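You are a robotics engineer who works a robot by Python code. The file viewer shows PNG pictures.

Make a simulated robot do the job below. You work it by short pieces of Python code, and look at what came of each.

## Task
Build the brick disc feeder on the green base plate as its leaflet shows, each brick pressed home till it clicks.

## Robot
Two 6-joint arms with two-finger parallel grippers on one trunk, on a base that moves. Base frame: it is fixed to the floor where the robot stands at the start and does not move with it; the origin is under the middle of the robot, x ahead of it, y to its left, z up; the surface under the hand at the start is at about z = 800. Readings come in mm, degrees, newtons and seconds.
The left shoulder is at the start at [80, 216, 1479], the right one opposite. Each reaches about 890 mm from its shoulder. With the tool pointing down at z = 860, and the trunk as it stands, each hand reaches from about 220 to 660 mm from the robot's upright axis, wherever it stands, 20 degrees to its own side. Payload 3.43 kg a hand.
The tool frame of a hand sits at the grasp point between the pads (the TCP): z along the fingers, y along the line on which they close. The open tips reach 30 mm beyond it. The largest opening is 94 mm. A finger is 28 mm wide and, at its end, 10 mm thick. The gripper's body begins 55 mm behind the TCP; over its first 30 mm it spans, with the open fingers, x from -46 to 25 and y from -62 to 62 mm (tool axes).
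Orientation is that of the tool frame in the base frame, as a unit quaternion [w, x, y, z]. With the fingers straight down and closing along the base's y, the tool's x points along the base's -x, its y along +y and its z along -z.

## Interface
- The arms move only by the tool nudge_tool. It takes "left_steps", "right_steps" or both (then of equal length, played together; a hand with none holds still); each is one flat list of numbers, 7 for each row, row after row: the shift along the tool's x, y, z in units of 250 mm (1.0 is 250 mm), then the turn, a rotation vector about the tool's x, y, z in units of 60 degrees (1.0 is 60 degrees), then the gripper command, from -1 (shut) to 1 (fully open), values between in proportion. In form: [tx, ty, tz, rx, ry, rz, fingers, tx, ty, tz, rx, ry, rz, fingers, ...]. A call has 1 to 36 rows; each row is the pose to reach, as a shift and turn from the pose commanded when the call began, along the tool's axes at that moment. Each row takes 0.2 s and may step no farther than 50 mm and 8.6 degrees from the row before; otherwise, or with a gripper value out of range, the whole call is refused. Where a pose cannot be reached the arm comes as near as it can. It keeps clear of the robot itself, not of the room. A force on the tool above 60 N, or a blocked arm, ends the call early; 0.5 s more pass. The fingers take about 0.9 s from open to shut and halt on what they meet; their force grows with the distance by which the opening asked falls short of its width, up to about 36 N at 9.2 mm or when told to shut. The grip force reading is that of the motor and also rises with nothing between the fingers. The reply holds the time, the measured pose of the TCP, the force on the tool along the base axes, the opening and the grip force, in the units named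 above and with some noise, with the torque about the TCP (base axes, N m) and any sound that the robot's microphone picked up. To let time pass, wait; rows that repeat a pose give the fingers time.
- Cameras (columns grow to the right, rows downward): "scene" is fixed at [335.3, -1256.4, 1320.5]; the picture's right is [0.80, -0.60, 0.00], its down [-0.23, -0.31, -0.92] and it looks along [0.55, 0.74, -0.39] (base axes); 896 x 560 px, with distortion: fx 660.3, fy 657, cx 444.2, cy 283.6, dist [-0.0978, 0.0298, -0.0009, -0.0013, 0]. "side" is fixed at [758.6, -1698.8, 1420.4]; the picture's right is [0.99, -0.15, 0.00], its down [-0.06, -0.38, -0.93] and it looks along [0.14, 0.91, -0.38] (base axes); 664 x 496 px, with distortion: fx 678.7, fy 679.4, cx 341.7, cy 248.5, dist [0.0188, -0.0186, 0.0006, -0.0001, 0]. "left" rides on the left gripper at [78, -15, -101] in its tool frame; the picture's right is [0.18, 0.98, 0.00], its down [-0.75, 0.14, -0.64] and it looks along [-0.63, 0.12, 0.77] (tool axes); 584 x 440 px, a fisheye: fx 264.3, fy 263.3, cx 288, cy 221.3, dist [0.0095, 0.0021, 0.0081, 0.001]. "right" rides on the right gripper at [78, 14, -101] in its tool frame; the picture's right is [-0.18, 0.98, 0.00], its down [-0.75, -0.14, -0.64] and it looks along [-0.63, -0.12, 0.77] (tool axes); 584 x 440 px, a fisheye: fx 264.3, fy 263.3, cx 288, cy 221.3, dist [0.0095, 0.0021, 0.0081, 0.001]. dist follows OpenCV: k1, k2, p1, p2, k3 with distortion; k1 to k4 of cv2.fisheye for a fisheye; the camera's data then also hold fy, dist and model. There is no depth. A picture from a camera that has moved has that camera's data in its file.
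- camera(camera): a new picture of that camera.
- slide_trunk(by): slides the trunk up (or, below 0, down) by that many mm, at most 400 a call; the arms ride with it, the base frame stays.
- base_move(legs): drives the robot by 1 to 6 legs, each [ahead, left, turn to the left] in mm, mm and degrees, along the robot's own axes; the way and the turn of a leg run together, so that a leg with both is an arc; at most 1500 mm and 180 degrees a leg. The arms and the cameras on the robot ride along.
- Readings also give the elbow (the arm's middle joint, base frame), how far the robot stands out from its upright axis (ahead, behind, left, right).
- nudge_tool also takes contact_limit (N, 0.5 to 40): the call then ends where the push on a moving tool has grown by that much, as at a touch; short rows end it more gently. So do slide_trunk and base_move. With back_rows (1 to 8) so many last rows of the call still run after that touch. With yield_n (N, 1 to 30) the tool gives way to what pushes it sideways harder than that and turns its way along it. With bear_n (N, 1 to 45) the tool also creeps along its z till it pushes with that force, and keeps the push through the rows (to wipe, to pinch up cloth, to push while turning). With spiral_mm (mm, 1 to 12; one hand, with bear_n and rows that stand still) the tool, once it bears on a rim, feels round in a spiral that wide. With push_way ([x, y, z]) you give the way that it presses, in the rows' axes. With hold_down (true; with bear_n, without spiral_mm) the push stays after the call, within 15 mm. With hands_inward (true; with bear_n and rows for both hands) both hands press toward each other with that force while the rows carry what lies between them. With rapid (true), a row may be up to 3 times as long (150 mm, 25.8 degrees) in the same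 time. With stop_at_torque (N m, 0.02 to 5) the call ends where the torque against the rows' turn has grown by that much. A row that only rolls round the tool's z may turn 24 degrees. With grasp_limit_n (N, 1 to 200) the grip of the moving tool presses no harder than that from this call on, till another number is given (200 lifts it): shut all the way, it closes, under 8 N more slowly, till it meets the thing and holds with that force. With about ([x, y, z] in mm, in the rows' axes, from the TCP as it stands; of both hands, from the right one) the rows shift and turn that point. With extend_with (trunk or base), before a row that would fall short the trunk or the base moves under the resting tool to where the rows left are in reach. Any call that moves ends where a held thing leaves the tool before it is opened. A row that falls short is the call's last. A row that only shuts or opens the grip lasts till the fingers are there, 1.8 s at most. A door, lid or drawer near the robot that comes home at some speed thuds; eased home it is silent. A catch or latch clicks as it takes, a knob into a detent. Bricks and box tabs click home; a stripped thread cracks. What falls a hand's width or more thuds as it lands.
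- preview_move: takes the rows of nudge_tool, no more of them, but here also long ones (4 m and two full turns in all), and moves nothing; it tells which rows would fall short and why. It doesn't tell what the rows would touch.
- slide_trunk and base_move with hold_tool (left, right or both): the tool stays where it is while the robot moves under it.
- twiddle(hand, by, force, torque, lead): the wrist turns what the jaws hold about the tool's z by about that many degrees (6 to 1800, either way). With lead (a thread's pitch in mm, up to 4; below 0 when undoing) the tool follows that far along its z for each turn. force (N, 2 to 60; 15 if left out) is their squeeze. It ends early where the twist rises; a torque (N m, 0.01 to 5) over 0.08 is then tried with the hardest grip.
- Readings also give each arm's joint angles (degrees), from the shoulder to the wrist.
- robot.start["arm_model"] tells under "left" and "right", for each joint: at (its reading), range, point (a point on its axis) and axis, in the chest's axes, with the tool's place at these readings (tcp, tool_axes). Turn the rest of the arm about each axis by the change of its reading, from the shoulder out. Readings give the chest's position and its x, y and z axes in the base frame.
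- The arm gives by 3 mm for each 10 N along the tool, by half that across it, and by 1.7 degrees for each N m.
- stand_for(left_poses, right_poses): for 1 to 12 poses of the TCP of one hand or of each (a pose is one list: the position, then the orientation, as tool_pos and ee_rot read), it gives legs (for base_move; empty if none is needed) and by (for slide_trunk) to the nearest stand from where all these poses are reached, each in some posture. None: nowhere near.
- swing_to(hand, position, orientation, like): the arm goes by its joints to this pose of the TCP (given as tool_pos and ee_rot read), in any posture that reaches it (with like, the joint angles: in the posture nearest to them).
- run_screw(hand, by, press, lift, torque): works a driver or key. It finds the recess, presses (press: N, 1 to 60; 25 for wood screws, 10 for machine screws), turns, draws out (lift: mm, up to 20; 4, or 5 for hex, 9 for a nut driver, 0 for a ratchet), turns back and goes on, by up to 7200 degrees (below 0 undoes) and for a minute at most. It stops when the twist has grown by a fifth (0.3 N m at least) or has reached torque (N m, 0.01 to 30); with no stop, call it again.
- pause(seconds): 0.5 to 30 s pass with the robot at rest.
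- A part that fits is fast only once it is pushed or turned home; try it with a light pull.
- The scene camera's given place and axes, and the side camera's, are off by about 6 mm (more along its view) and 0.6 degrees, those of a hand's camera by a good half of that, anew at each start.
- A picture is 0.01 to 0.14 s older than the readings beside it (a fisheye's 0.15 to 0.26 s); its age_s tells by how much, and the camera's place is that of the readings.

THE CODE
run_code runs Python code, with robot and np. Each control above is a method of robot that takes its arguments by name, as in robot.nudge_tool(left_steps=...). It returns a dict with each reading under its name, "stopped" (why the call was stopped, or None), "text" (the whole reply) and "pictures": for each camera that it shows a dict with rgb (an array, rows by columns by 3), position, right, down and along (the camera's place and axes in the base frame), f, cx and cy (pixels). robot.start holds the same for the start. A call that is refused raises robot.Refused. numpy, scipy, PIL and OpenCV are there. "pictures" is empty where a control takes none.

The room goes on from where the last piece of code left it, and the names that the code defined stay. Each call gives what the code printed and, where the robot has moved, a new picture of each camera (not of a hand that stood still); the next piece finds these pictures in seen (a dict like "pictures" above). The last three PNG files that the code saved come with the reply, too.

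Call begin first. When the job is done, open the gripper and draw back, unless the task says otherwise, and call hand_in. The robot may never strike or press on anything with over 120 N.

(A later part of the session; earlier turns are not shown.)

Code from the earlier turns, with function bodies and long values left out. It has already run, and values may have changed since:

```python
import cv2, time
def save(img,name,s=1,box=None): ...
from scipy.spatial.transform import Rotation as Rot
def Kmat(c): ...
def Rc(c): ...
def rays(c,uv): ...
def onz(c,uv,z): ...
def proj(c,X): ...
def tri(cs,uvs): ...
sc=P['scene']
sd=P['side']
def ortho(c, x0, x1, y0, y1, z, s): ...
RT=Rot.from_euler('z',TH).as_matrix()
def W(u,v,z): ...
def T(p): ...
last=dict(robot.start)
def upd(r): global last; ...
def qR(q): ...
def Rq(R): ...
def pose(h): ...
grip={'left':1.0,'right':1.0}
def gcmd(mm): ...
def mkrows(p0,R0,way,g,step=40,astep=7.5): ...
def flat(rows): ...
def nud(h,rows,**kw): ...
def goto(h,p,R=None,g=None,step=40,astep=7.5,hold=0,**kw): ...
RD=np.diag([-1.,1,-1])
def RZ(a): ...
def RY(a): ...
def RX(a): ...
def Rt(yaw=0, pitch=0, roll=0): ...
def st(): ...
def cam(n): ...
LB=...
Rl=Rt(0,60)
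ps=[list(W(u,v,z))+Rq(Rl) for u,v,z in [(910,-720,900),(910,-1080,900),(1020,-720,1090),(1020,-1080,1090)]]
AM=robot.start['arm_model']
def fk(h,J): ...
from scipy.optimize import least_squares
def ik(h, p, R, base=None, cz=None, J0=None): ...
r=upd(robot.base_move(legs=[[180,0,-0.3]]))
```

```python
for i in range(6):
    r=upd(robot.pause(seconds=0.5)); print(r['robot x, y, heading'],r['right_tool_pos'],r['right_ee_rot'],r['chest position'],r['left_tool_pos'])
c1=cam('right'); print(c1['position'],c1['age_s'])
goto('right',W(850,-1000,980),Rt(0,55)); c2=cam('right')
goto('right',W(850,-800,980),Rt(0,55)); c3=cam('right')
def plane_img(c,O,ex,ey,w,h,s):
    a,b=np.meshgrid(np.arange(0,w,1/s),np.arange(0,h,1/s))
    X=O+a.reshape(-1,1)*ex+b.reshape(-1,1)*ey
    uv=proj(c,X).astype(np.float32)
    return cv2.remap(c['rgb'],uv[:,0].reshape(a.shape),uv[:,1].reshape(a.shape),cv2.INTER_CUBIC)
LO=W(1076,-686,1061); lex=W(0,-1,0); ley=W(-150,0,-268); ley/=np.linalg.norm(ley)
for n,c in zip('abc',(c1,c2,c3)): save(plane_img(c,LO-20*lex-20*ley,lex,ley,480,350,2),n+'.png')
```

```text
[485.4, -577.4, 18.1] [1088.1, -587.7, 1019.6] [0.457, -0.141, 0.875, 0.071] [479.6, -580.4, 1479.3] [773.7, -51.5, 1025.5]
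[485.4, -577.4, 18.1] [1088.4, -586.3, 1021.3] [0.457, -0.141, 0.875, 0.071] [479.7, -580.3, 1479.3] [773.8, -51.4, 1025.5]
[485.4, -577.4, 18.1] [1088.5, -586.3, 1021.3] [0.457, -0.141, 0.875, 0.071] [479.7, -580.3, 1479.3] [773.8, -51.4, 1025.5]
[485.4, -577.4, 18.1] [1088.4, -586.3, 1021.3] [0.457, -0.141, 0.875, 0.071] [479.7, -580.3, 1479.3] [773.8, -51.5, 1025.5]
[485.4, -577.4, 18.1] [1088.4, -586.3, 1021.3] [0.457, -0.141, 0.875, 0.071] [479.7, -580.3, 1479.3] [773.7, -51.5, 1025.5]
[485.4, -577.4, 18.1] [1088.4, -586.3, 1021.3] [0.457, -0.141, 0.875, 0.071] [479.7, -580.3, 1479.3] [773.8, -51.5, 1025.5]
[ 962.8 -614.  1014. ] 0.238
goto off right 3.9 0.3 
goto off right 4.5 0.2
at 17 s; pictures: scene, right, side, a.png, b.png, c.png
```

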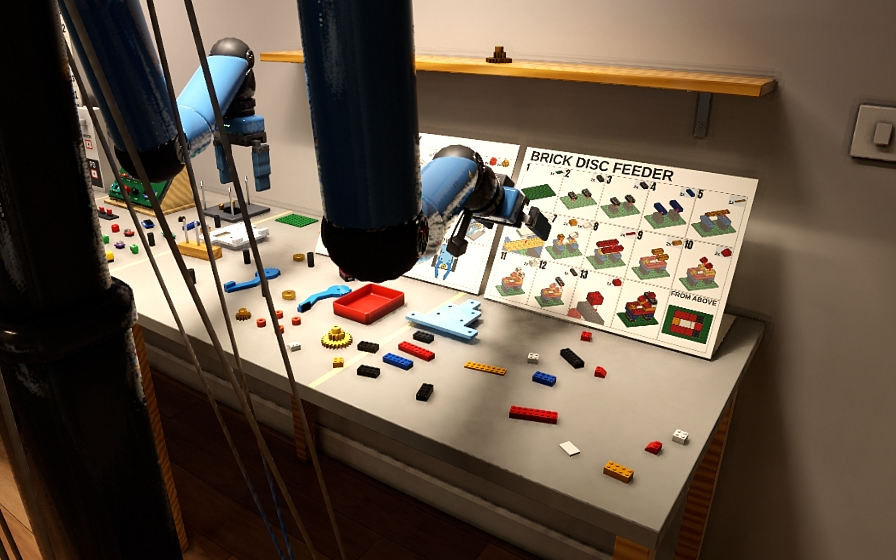

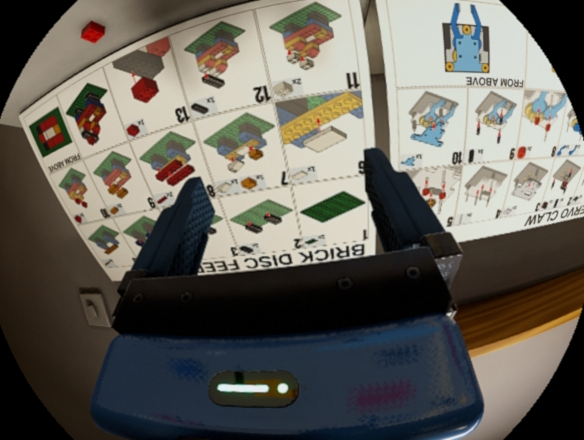

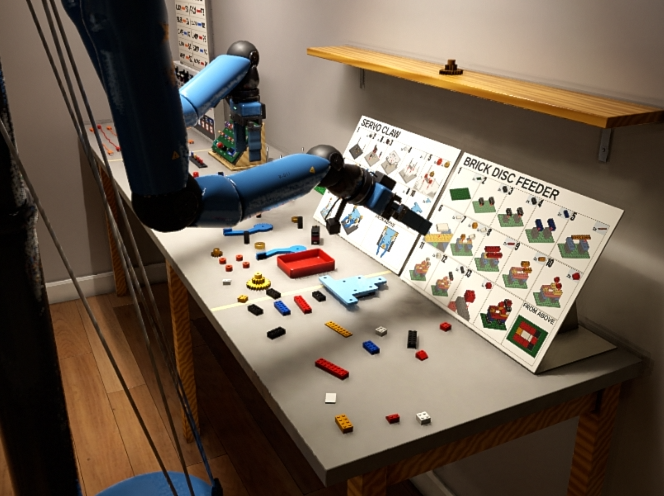

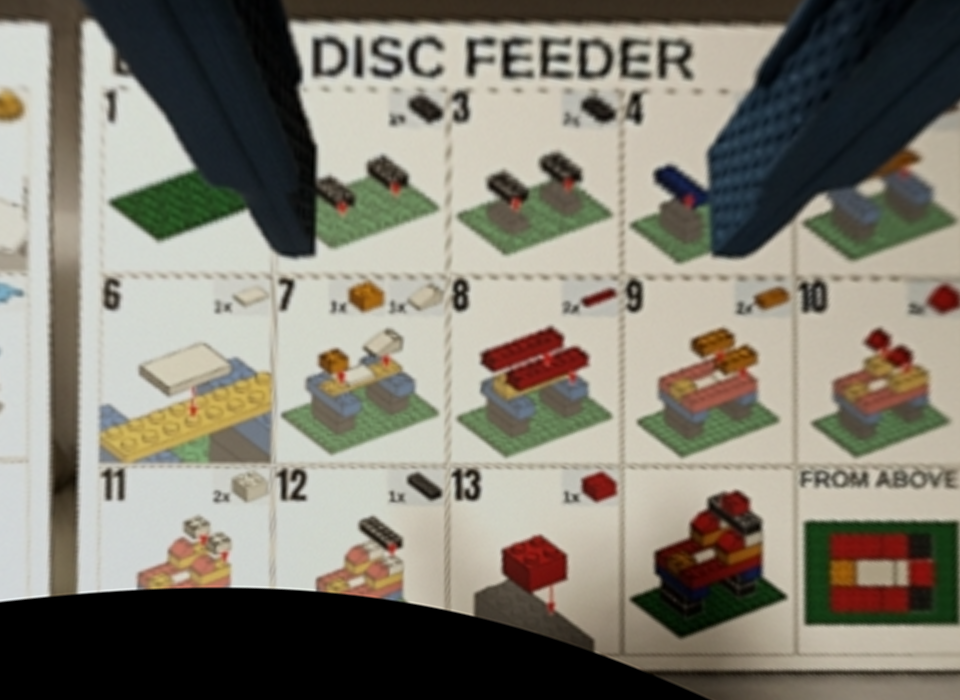

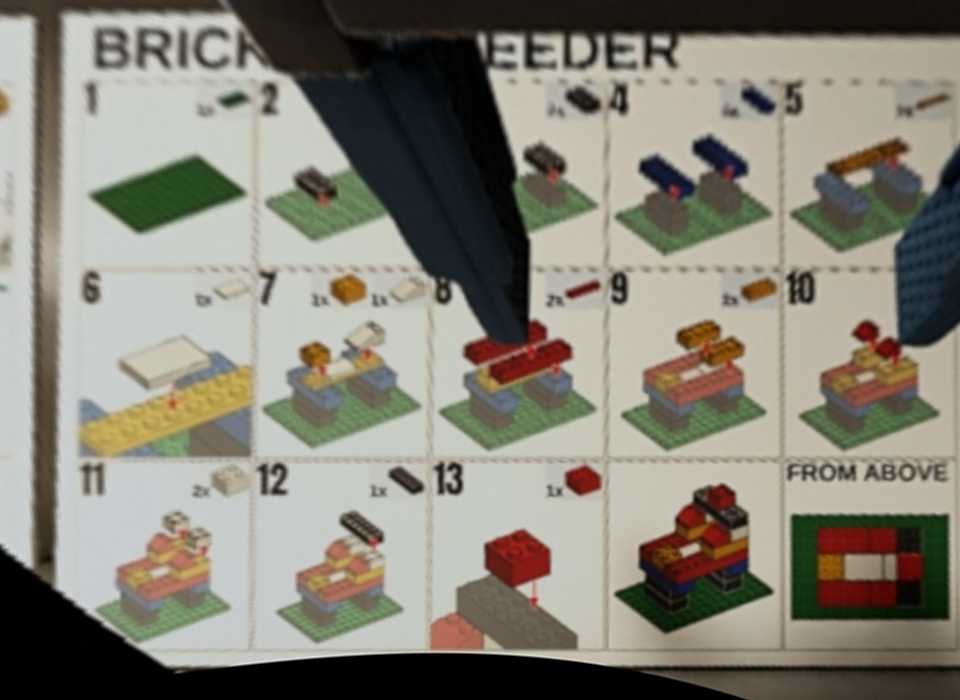

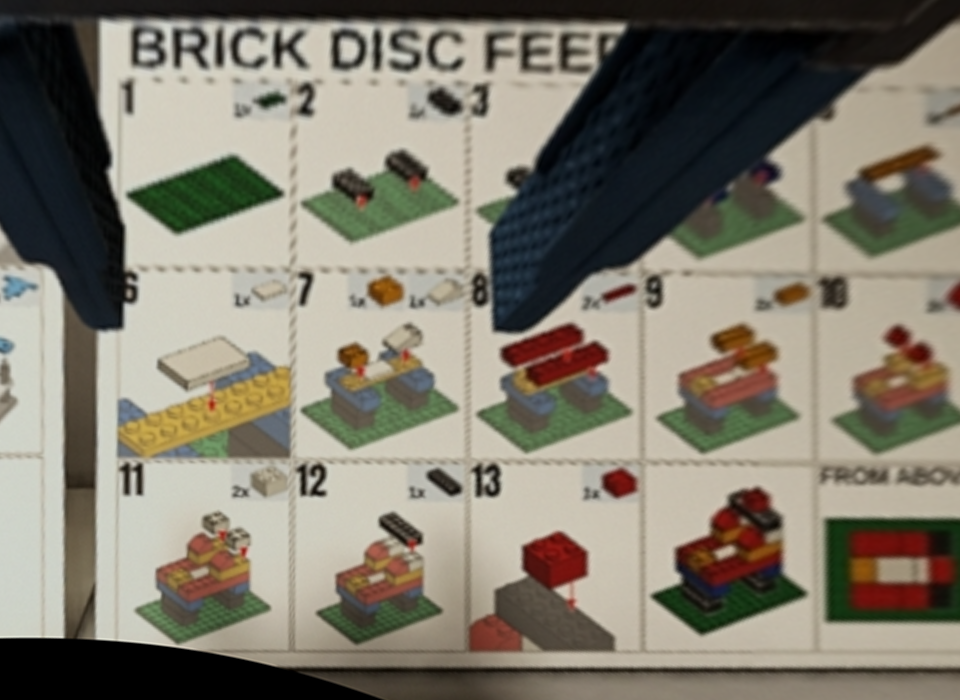

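```python
def look(h,t=0.6):
    upd(robot.pause(seconds=t)); c=cam(h); c['tp'],c['tR']=pose(h); return c
c3=look('right'); print(T(pose('right')[0]))
goto('right',W(850,-1000,980),Rt(0,55)); c2=look('right'); print(T(pose('right')[0]))
ims=[plane_img(c,LO-20*lex-20*ley,lex,ley,480,350,2) for c in (c2,c3)]
ln=np.cross(lex,ley); print(T(ln))
def shift(a,b,box,m=50):
    x0,y0,x1,y1=box
    A=cv2.cvtColor(a,cv2.COLOR_RGB2GRAY);B=cv2.cvtColor(b,cv2.COLOR_RGB2GRAY)
    res=cv2.matchTemplate(B[y0-m:y1+m,x0-m:x1+m],A[y0:y1,x0:x1],cv2.TM_CCOEFF_NORMED)
    _,mx,_,l=cv2.minMaxLoc(res); return np.array(l)-m,round(mx,2)
for box in [(100,140,250,240),(100,480,250,640),(450,480,600,640),(620,480,770,640),(620,300,770,450),(280,300,400,450)]:
    s,mx=shift(ims[0],ims[1],box); m=np.array([(box[0]+box[2])/2,(box[1]+box[3])/2])
    X=[LO+(q[0]/2-20)*lex+(q[1]/2-20)*ley for q in (m,m+s)]
    Y=tri([c2,c3],[proj(c2,X[0]),proj(c3,X[1])]); print(s,mx,T(Y),(Y-LO)@ln)
```

```text
[ 850.04 -799.23  984.  ]
[  848.39 -1000.38   979.2 ]
[ 0.87  0.   -0.49]
[41  7] 1.0 [1009.94 -775.04  992.34] -24.106596306020347
[44  5] 0.82 [ 926.07 -776.49  847.16] -26.386736887071397
[40  5] 0.99 [ 928.05 -933.72  845.9 ] -24.04952601467904
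[38  4] 0.98 [  929.22 -1011.24   845.43] -22.796130829301354
[37  6] 0.99 [  970.28 -1011.15   918.82] -22.814376832464472
[41  6] 0.99 [ 968.45 -850.03  919.25] -24.620767179414504
at 20 s; pictures: scene, right, side
```

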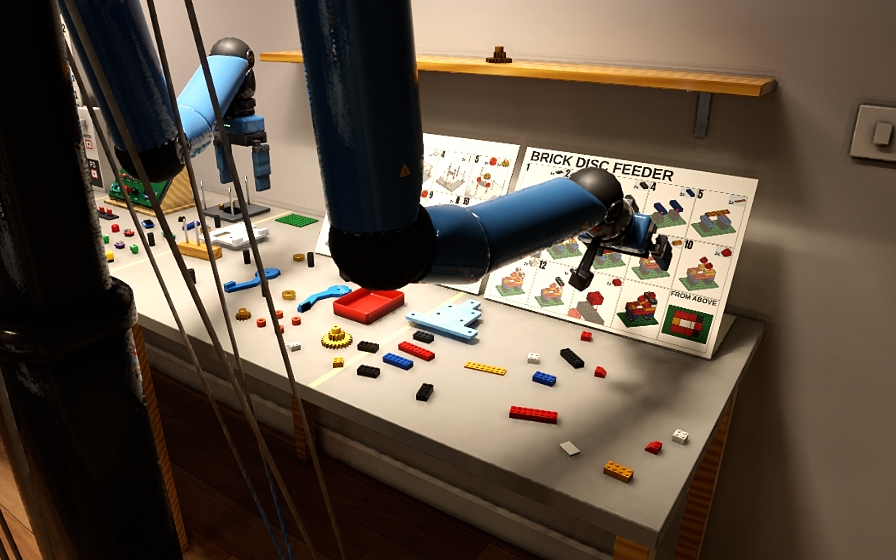

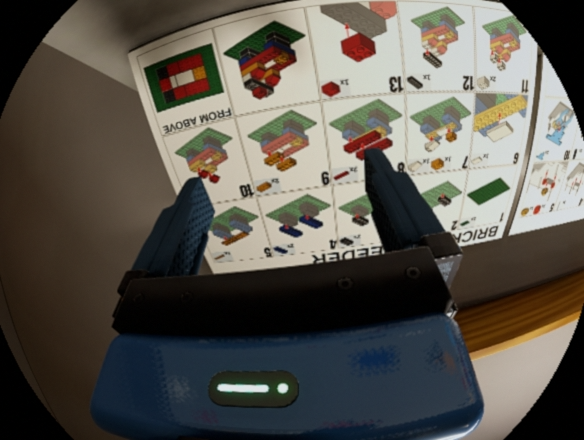

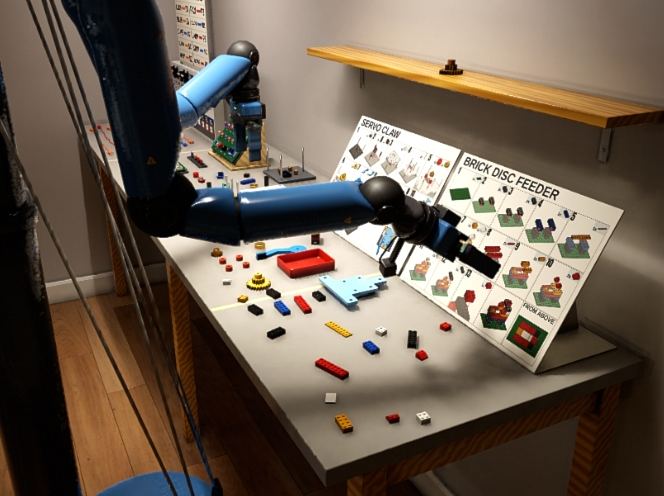

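```python
ley=W(-83.5,0,-146); ley/=np.linalg.norm(ley); ln=np.cross(lex,ley)
LP=W(968.5,-850,919.3)   # on the plane, near cell 7
im=plane_img(c2,LP-150*lex-160*ley,lex,ley,460,330,2); save(im,'a.png')
Rl=Rt(0,60.2)
def cellc(i): # 1..15
    r,c=divmod(i-1,5); return LP+lex*((c-1)*80.3+0)+ley*((r-1)*85.5-3)
def viewcell(i,gap=25,dx=0,dy=0):
    p=cellc(i)-(30+gap)*ln-(45+dx)*Rl[:,0]-(5+dy)*Rl[:,1]
    goto('right',p,Rl,step=30,hold=1); return look('right')
cells={}
for i in (9,):
    cells[i]=viewcell(i,35); st()
save(plane_img(cells[9],cellc(9)-50*lex-50*ley,lex,ley,100,100,8),'b.png')
```

```text
base uv [ 279.55 -700.61] hd -0.2 chest z 1479.4 out [698.0, 387.0, 474.0, 371.0]
left [ 718.4  -291.83 1025.5 ] ypr [-0.24  0.    0.  ] gap 93.8 gf 0.1 F [-0.2, -0.8, 0.0] J [28.5, 11.5, 0.0, 103.5, 0.0, -115.0, -28.5]
right [  937.63 -1013.99   993.4 ] ypr [ -0.14 -59.78   0.05] gap 93.8 gf 0.0 F [-0.1, 0.2, 0.3] J [13.0, 10.2, 0.0, 80.7, 21.0, -33.6, -24.4]
at 21 s; pictures: scene, right, side, a.png, b.png
```

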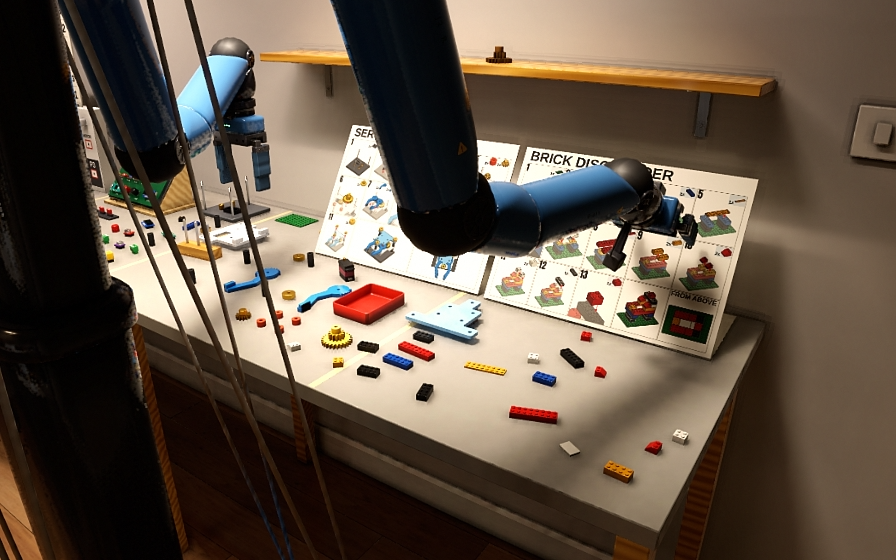

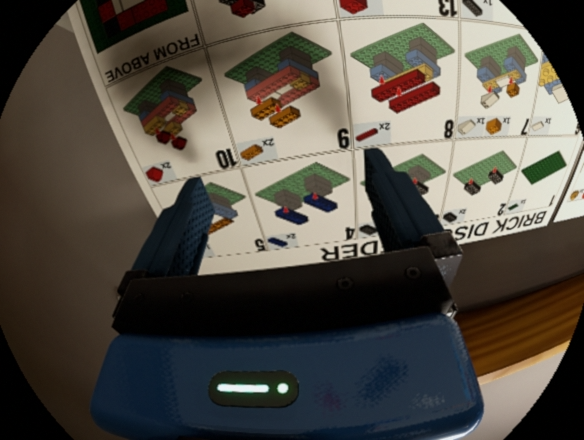

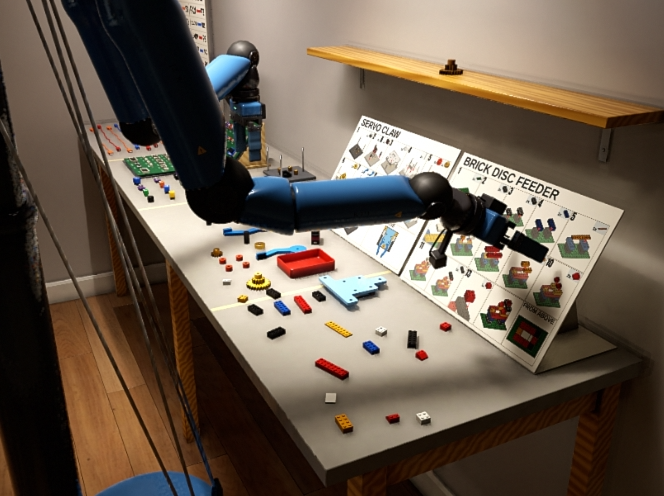

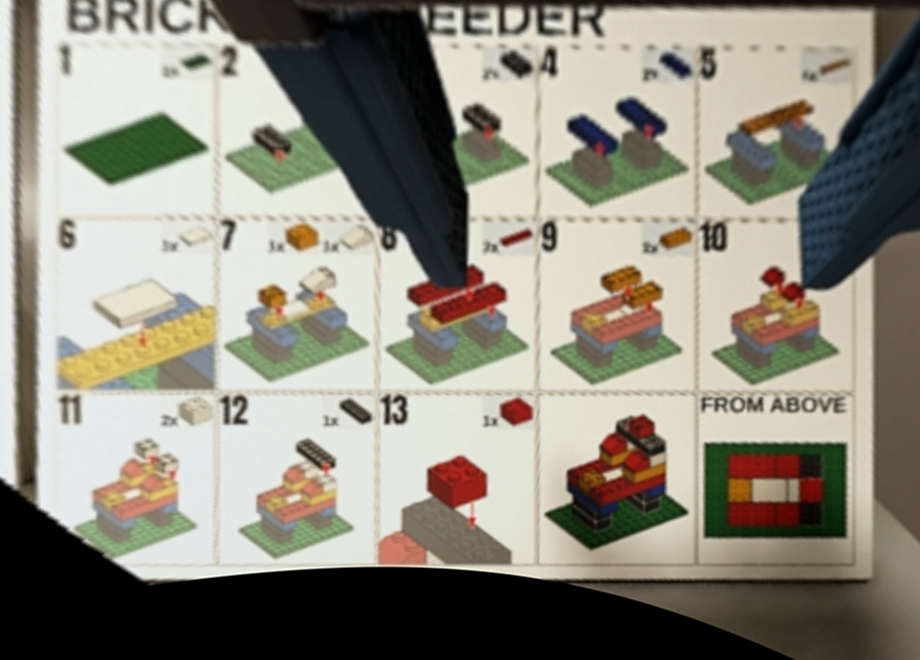

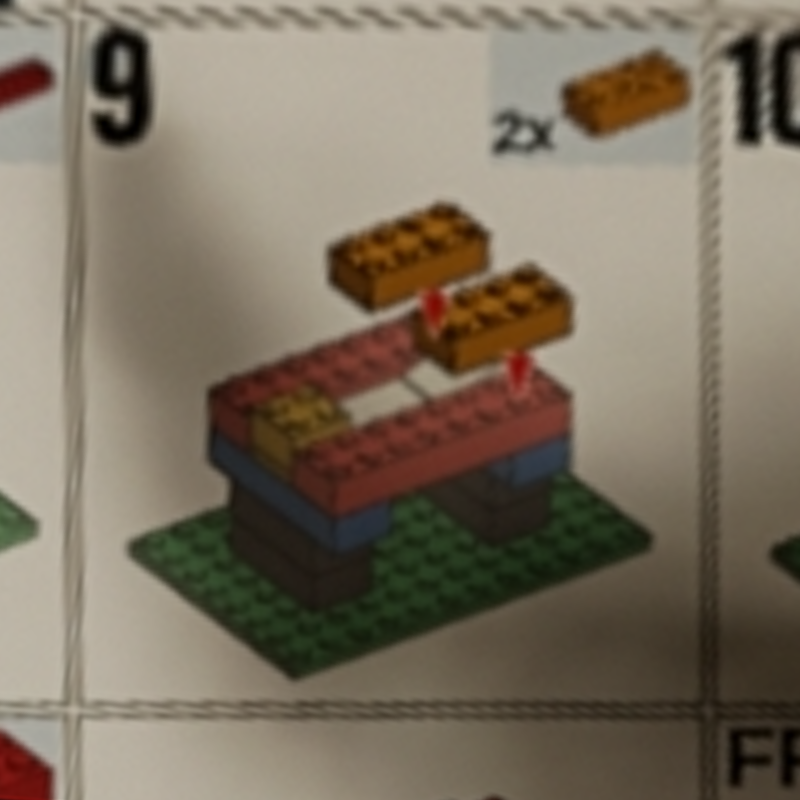

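```python
def merge(cs,i,s=8):
    ims=[plane_img(c,cellc(i)-45*lex-48*ley,lex,ley,90,96,s).astype(np.float32) for c in cs]
    def g(a):
        a=cv2.cvtColor(a,cv2.COLOR_RGB2GRAY); return cv2.GaussianBlur(a,(0,0),2)/(cv2.GaussianBlur(a,(0,0),25)+5)
    acc=ims[0].copy();n=1
    for b in ims[1:]:
        M=np.eye(3,dtype=np.float32)
        try:
            _,M=cv2.findTransformECC(g(ims[0]),g(b),M,cv2.MOTION_HOMOGRAPHY,(3,60,1e-5),None,5)
            acc+=cv2.warpPerspective(b,M,b.shape[1::-1],flags=cv2.INTER_CUBIC|cv2.WARP_INVERSE_MAP,borderMode=cv2.BORDER_REPLICATE);n+=1
        except Exception as e: print('ecc fail',i)
    a=acc/n
    a=a+1.5*(a-cv2.GaussianBlur(a,(0,0),4))
    w=np.percentile(a.reshape(-1,3),85,axis=0)
    return np.clip(255*(np.clip(a/w*0.92,0,1))**0.8,0,255).astype(np.uint8)
CF={};CI={}
def docell(i):
    CF[i]=[viewcell(i,20,dx,dy) for dx,dy in ((0,0),(3,2),(-2,4),(1,-3),(-3,-2))]
    CI[i]=merge(CF[i],i)
for i in (5,4,3,2,1,6): docell(i)
save(np.hstack([CI[1],CI[2]]),'a.png');save(np.hstack([CI[3],CI[4]]),'b.png');save(np.hstack([CI[5],CI[6]]),'c.png')
st()
```

```text
goto off right 4.7 0.2 
goto off right 3.5 0.5 
goto off right 4.1 0.1 
goto off right 3.0 0.1 
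goto off right 3.4 0.5 
goto off right 3.7 0.1 
base uv [ 279.55 -700.61] hd -0.2 chest z 1478.9 out [708.0, 387.0, 474.0, 346.0]
left [ 716.91 -291.87 1026.8 ] ypr [-0.24  0.    0.  ] gap 93.8 gf 0.1 F [-0.1, 0.1, 0.8] J [28.5, 11.5, 0.0, 103.5, 0.0, -115.0, -28.5]
right [ 948.29 -772.21  983.7 ] ypr [  0.48 -60.15  -0.51] gap 93.8 gf 0.0 F [-0.1, -0.7, 0.2] J [-19.5, 14.6, 0.0, 72.6, -32.0, -32.6, 37.4]
at 62 s; pictures: scene, right, side, a.png, b.png, c.png
```

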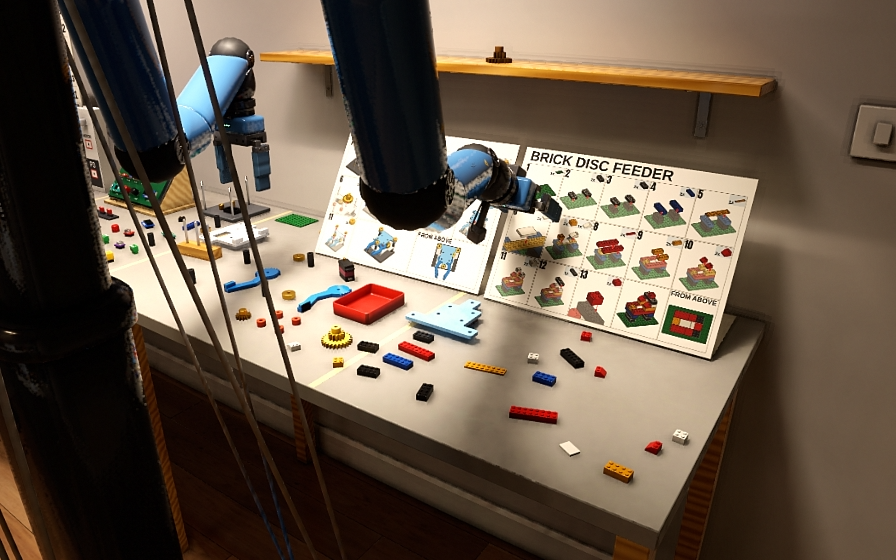

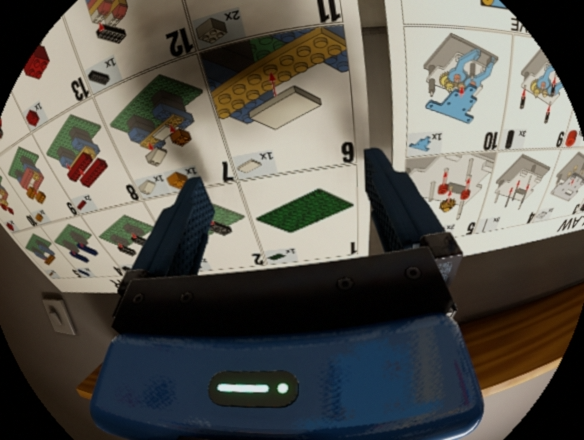

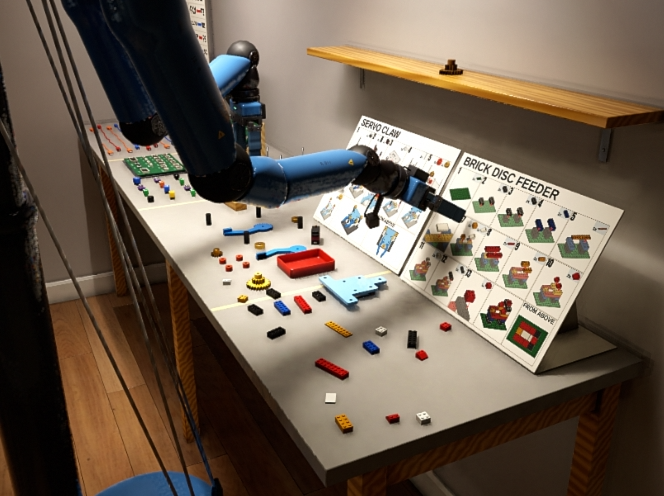

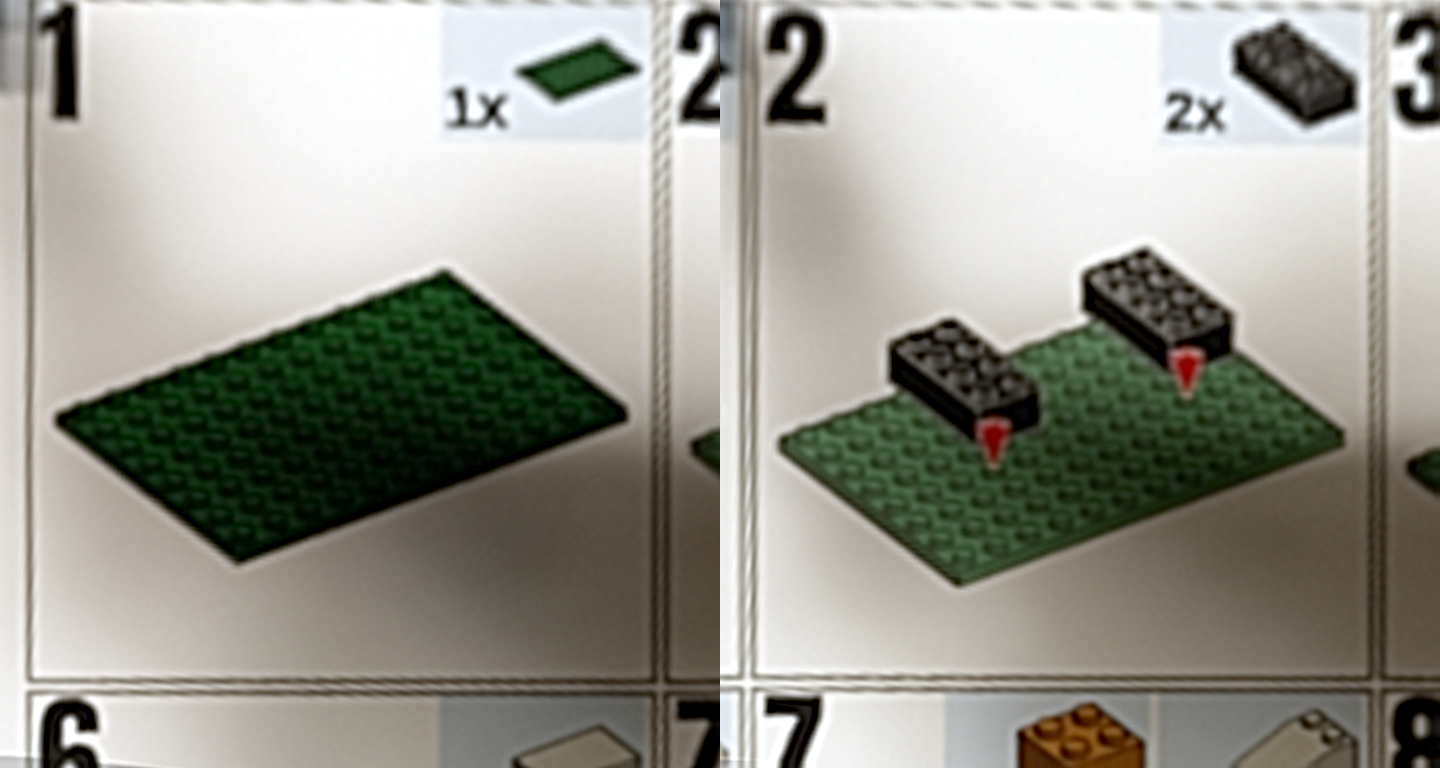

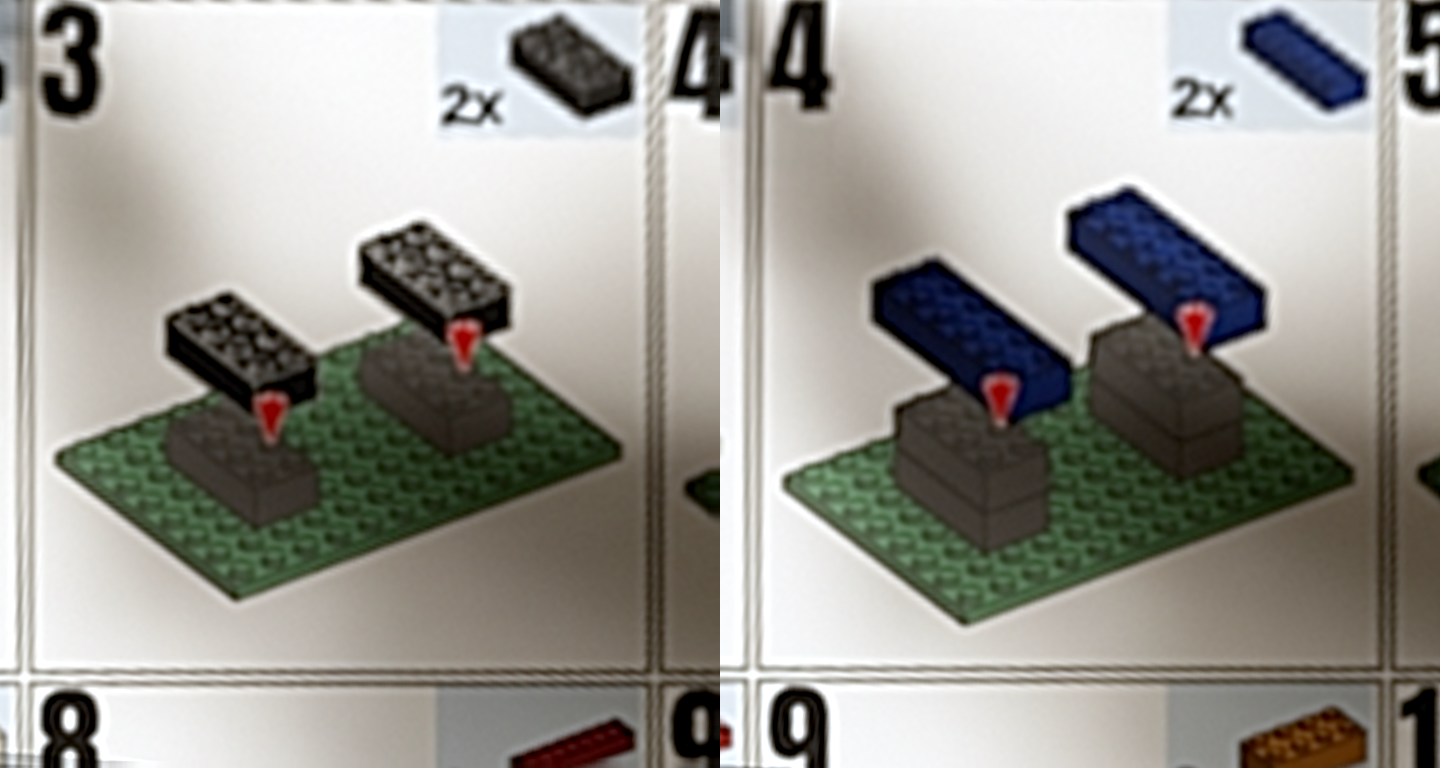

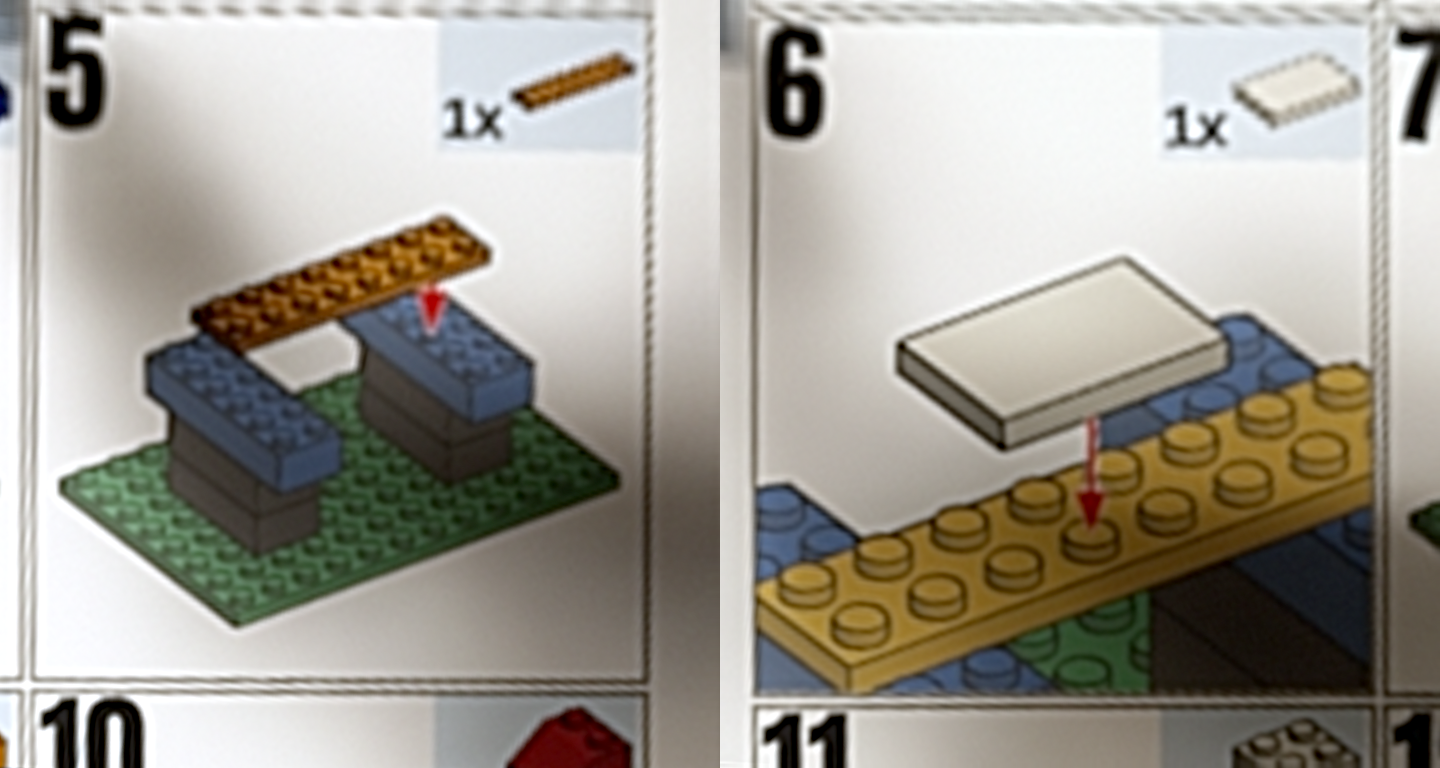

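```python
for i in (7,8,9,10): docell(i)
goto('right',cellc(7)-90*ln-45*Rl[:,0],Rl)
for i in (11,12): docell(i)
save(np.hstack([CI[7],CI[8]]),'a.png');save(np.hstack([CI[9],CI[10]]),'b.png');save(np.hstack([CI[11],CI[12]]),'c.png')
st()
```

```text
goto off right 4.7 0.6 
goto off right 3.2 0.4 
goto off right 3.5 0.4 
goto off right 3.6 0.3 
goto off right 3.2 0.2 
base uv [ 279.55 -700.61] hd -0.2 chest z 1478.9 out [665.0, 387.0, 474.0, 346.0]
left [ 716.91 -291.87 1026.8 ] ypr [-0.24  0.    0.  ] gap 93.8 gf 0.0 F [-0.1, 0.5, 0.0] J [28.5, 11.5, 0.0, 103.5, 0.0, -115.0, -28.5]
right [ 904.14 -852.51  909.2 ] ypr [  0.23 -60.01  -0.34] gap 93.8 gf 0.0 F [0.0, -0.9, -0.7] J [-10.2, 7.0, 0.0, 69.0, -28.3, -18.5, 31.9]
at 104 s; pictures: scene, right, side, a.png, b.png, c.png
```

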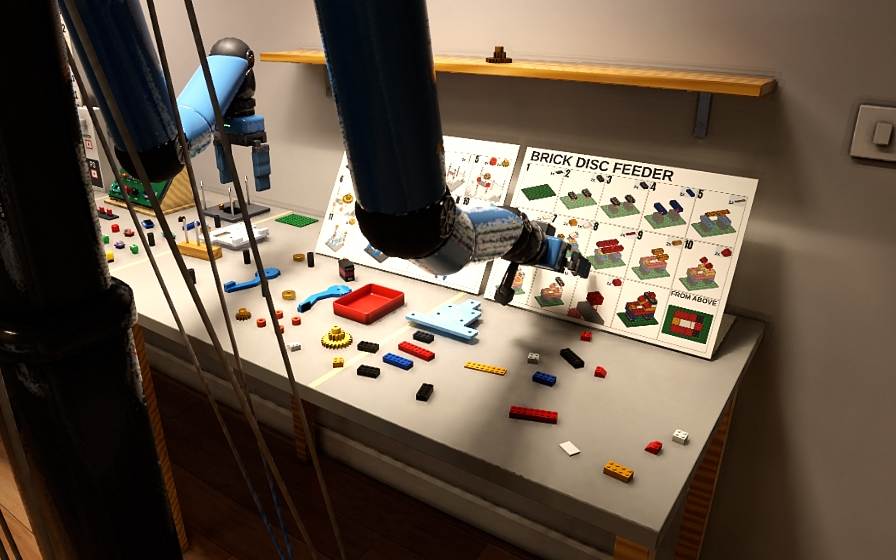

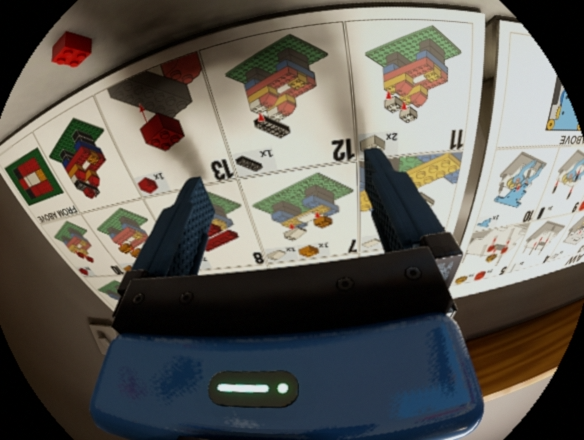

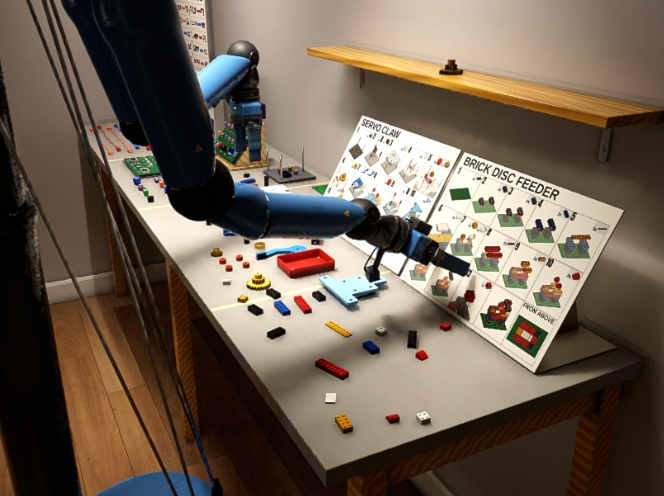

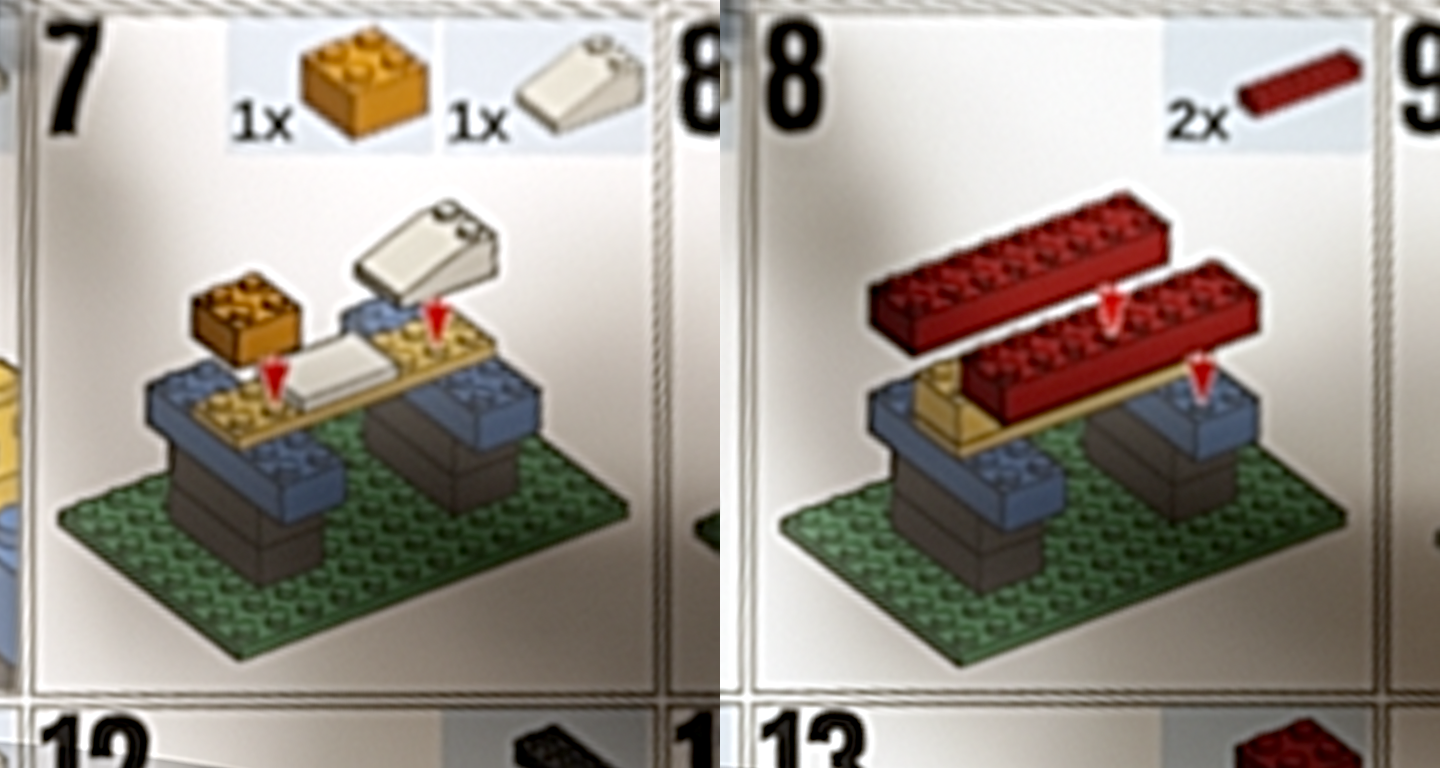

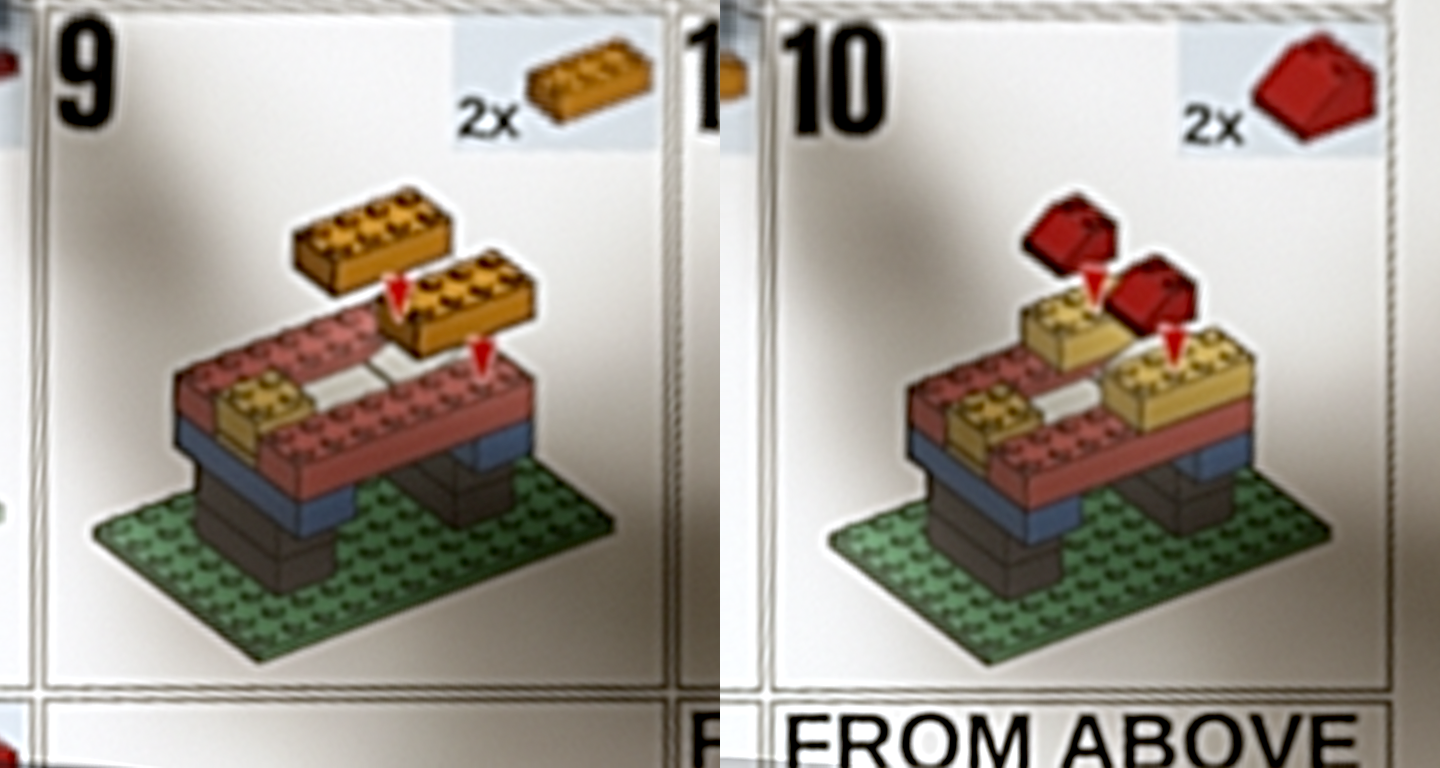

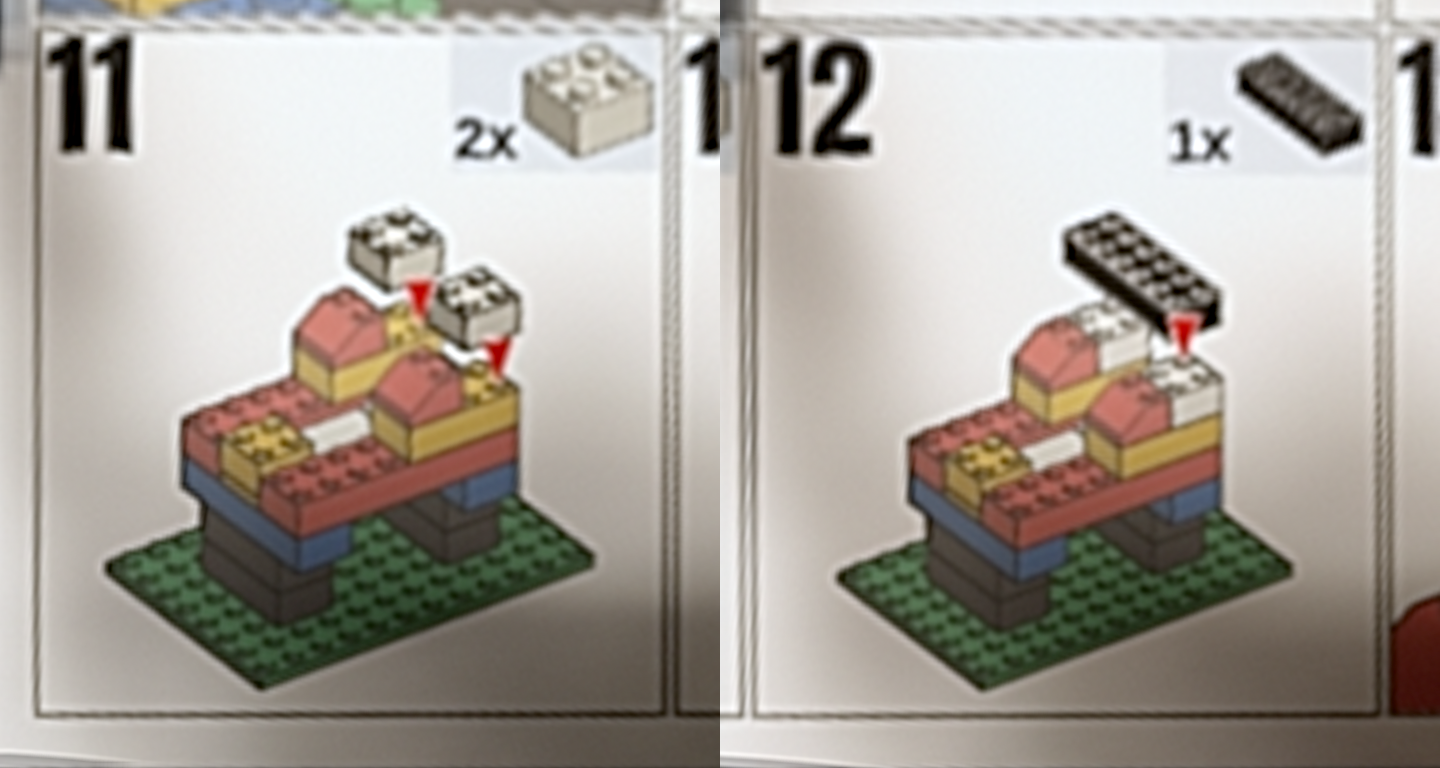

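```python
for i in (13,14,15): docell(i)
save(CI[13],'a.png');save(CI[14],'b.png',1.5);save(CI[15],'c.png',1.5)
goto('right',W(830,-950,980),Rl)
st()
```

```text
goto off right 4.3 0.3 
goto off right 4.0 0.3 
base uv [ 279.46 -700.58] hd -0.2 chest z 1478.9 out [590.0, 387.0, 474.0, 346.0]
left [ 717.17 -292.06 1026.8 ] ypr [-0.24  0.    0.  ] gap 93.8 gf 0.1 F [-0.2, -0.3, 0.6] J [28.5, 11.5, 0.0, 103.5, 0.0, -115.0, -28.5]
right [ 828.64 -949.3   977.9 ] ypr [ -0.27 -60.04   0.08] gap 93.8 gf 0.0 F [-0.8, 0.3, -0.5] J [5.8, -8.6, 0.0, 99.2, 10.0, -30.9, -11.5]
at 126 s; pictures: scene, right, side, a.png, b.png, c.png
```

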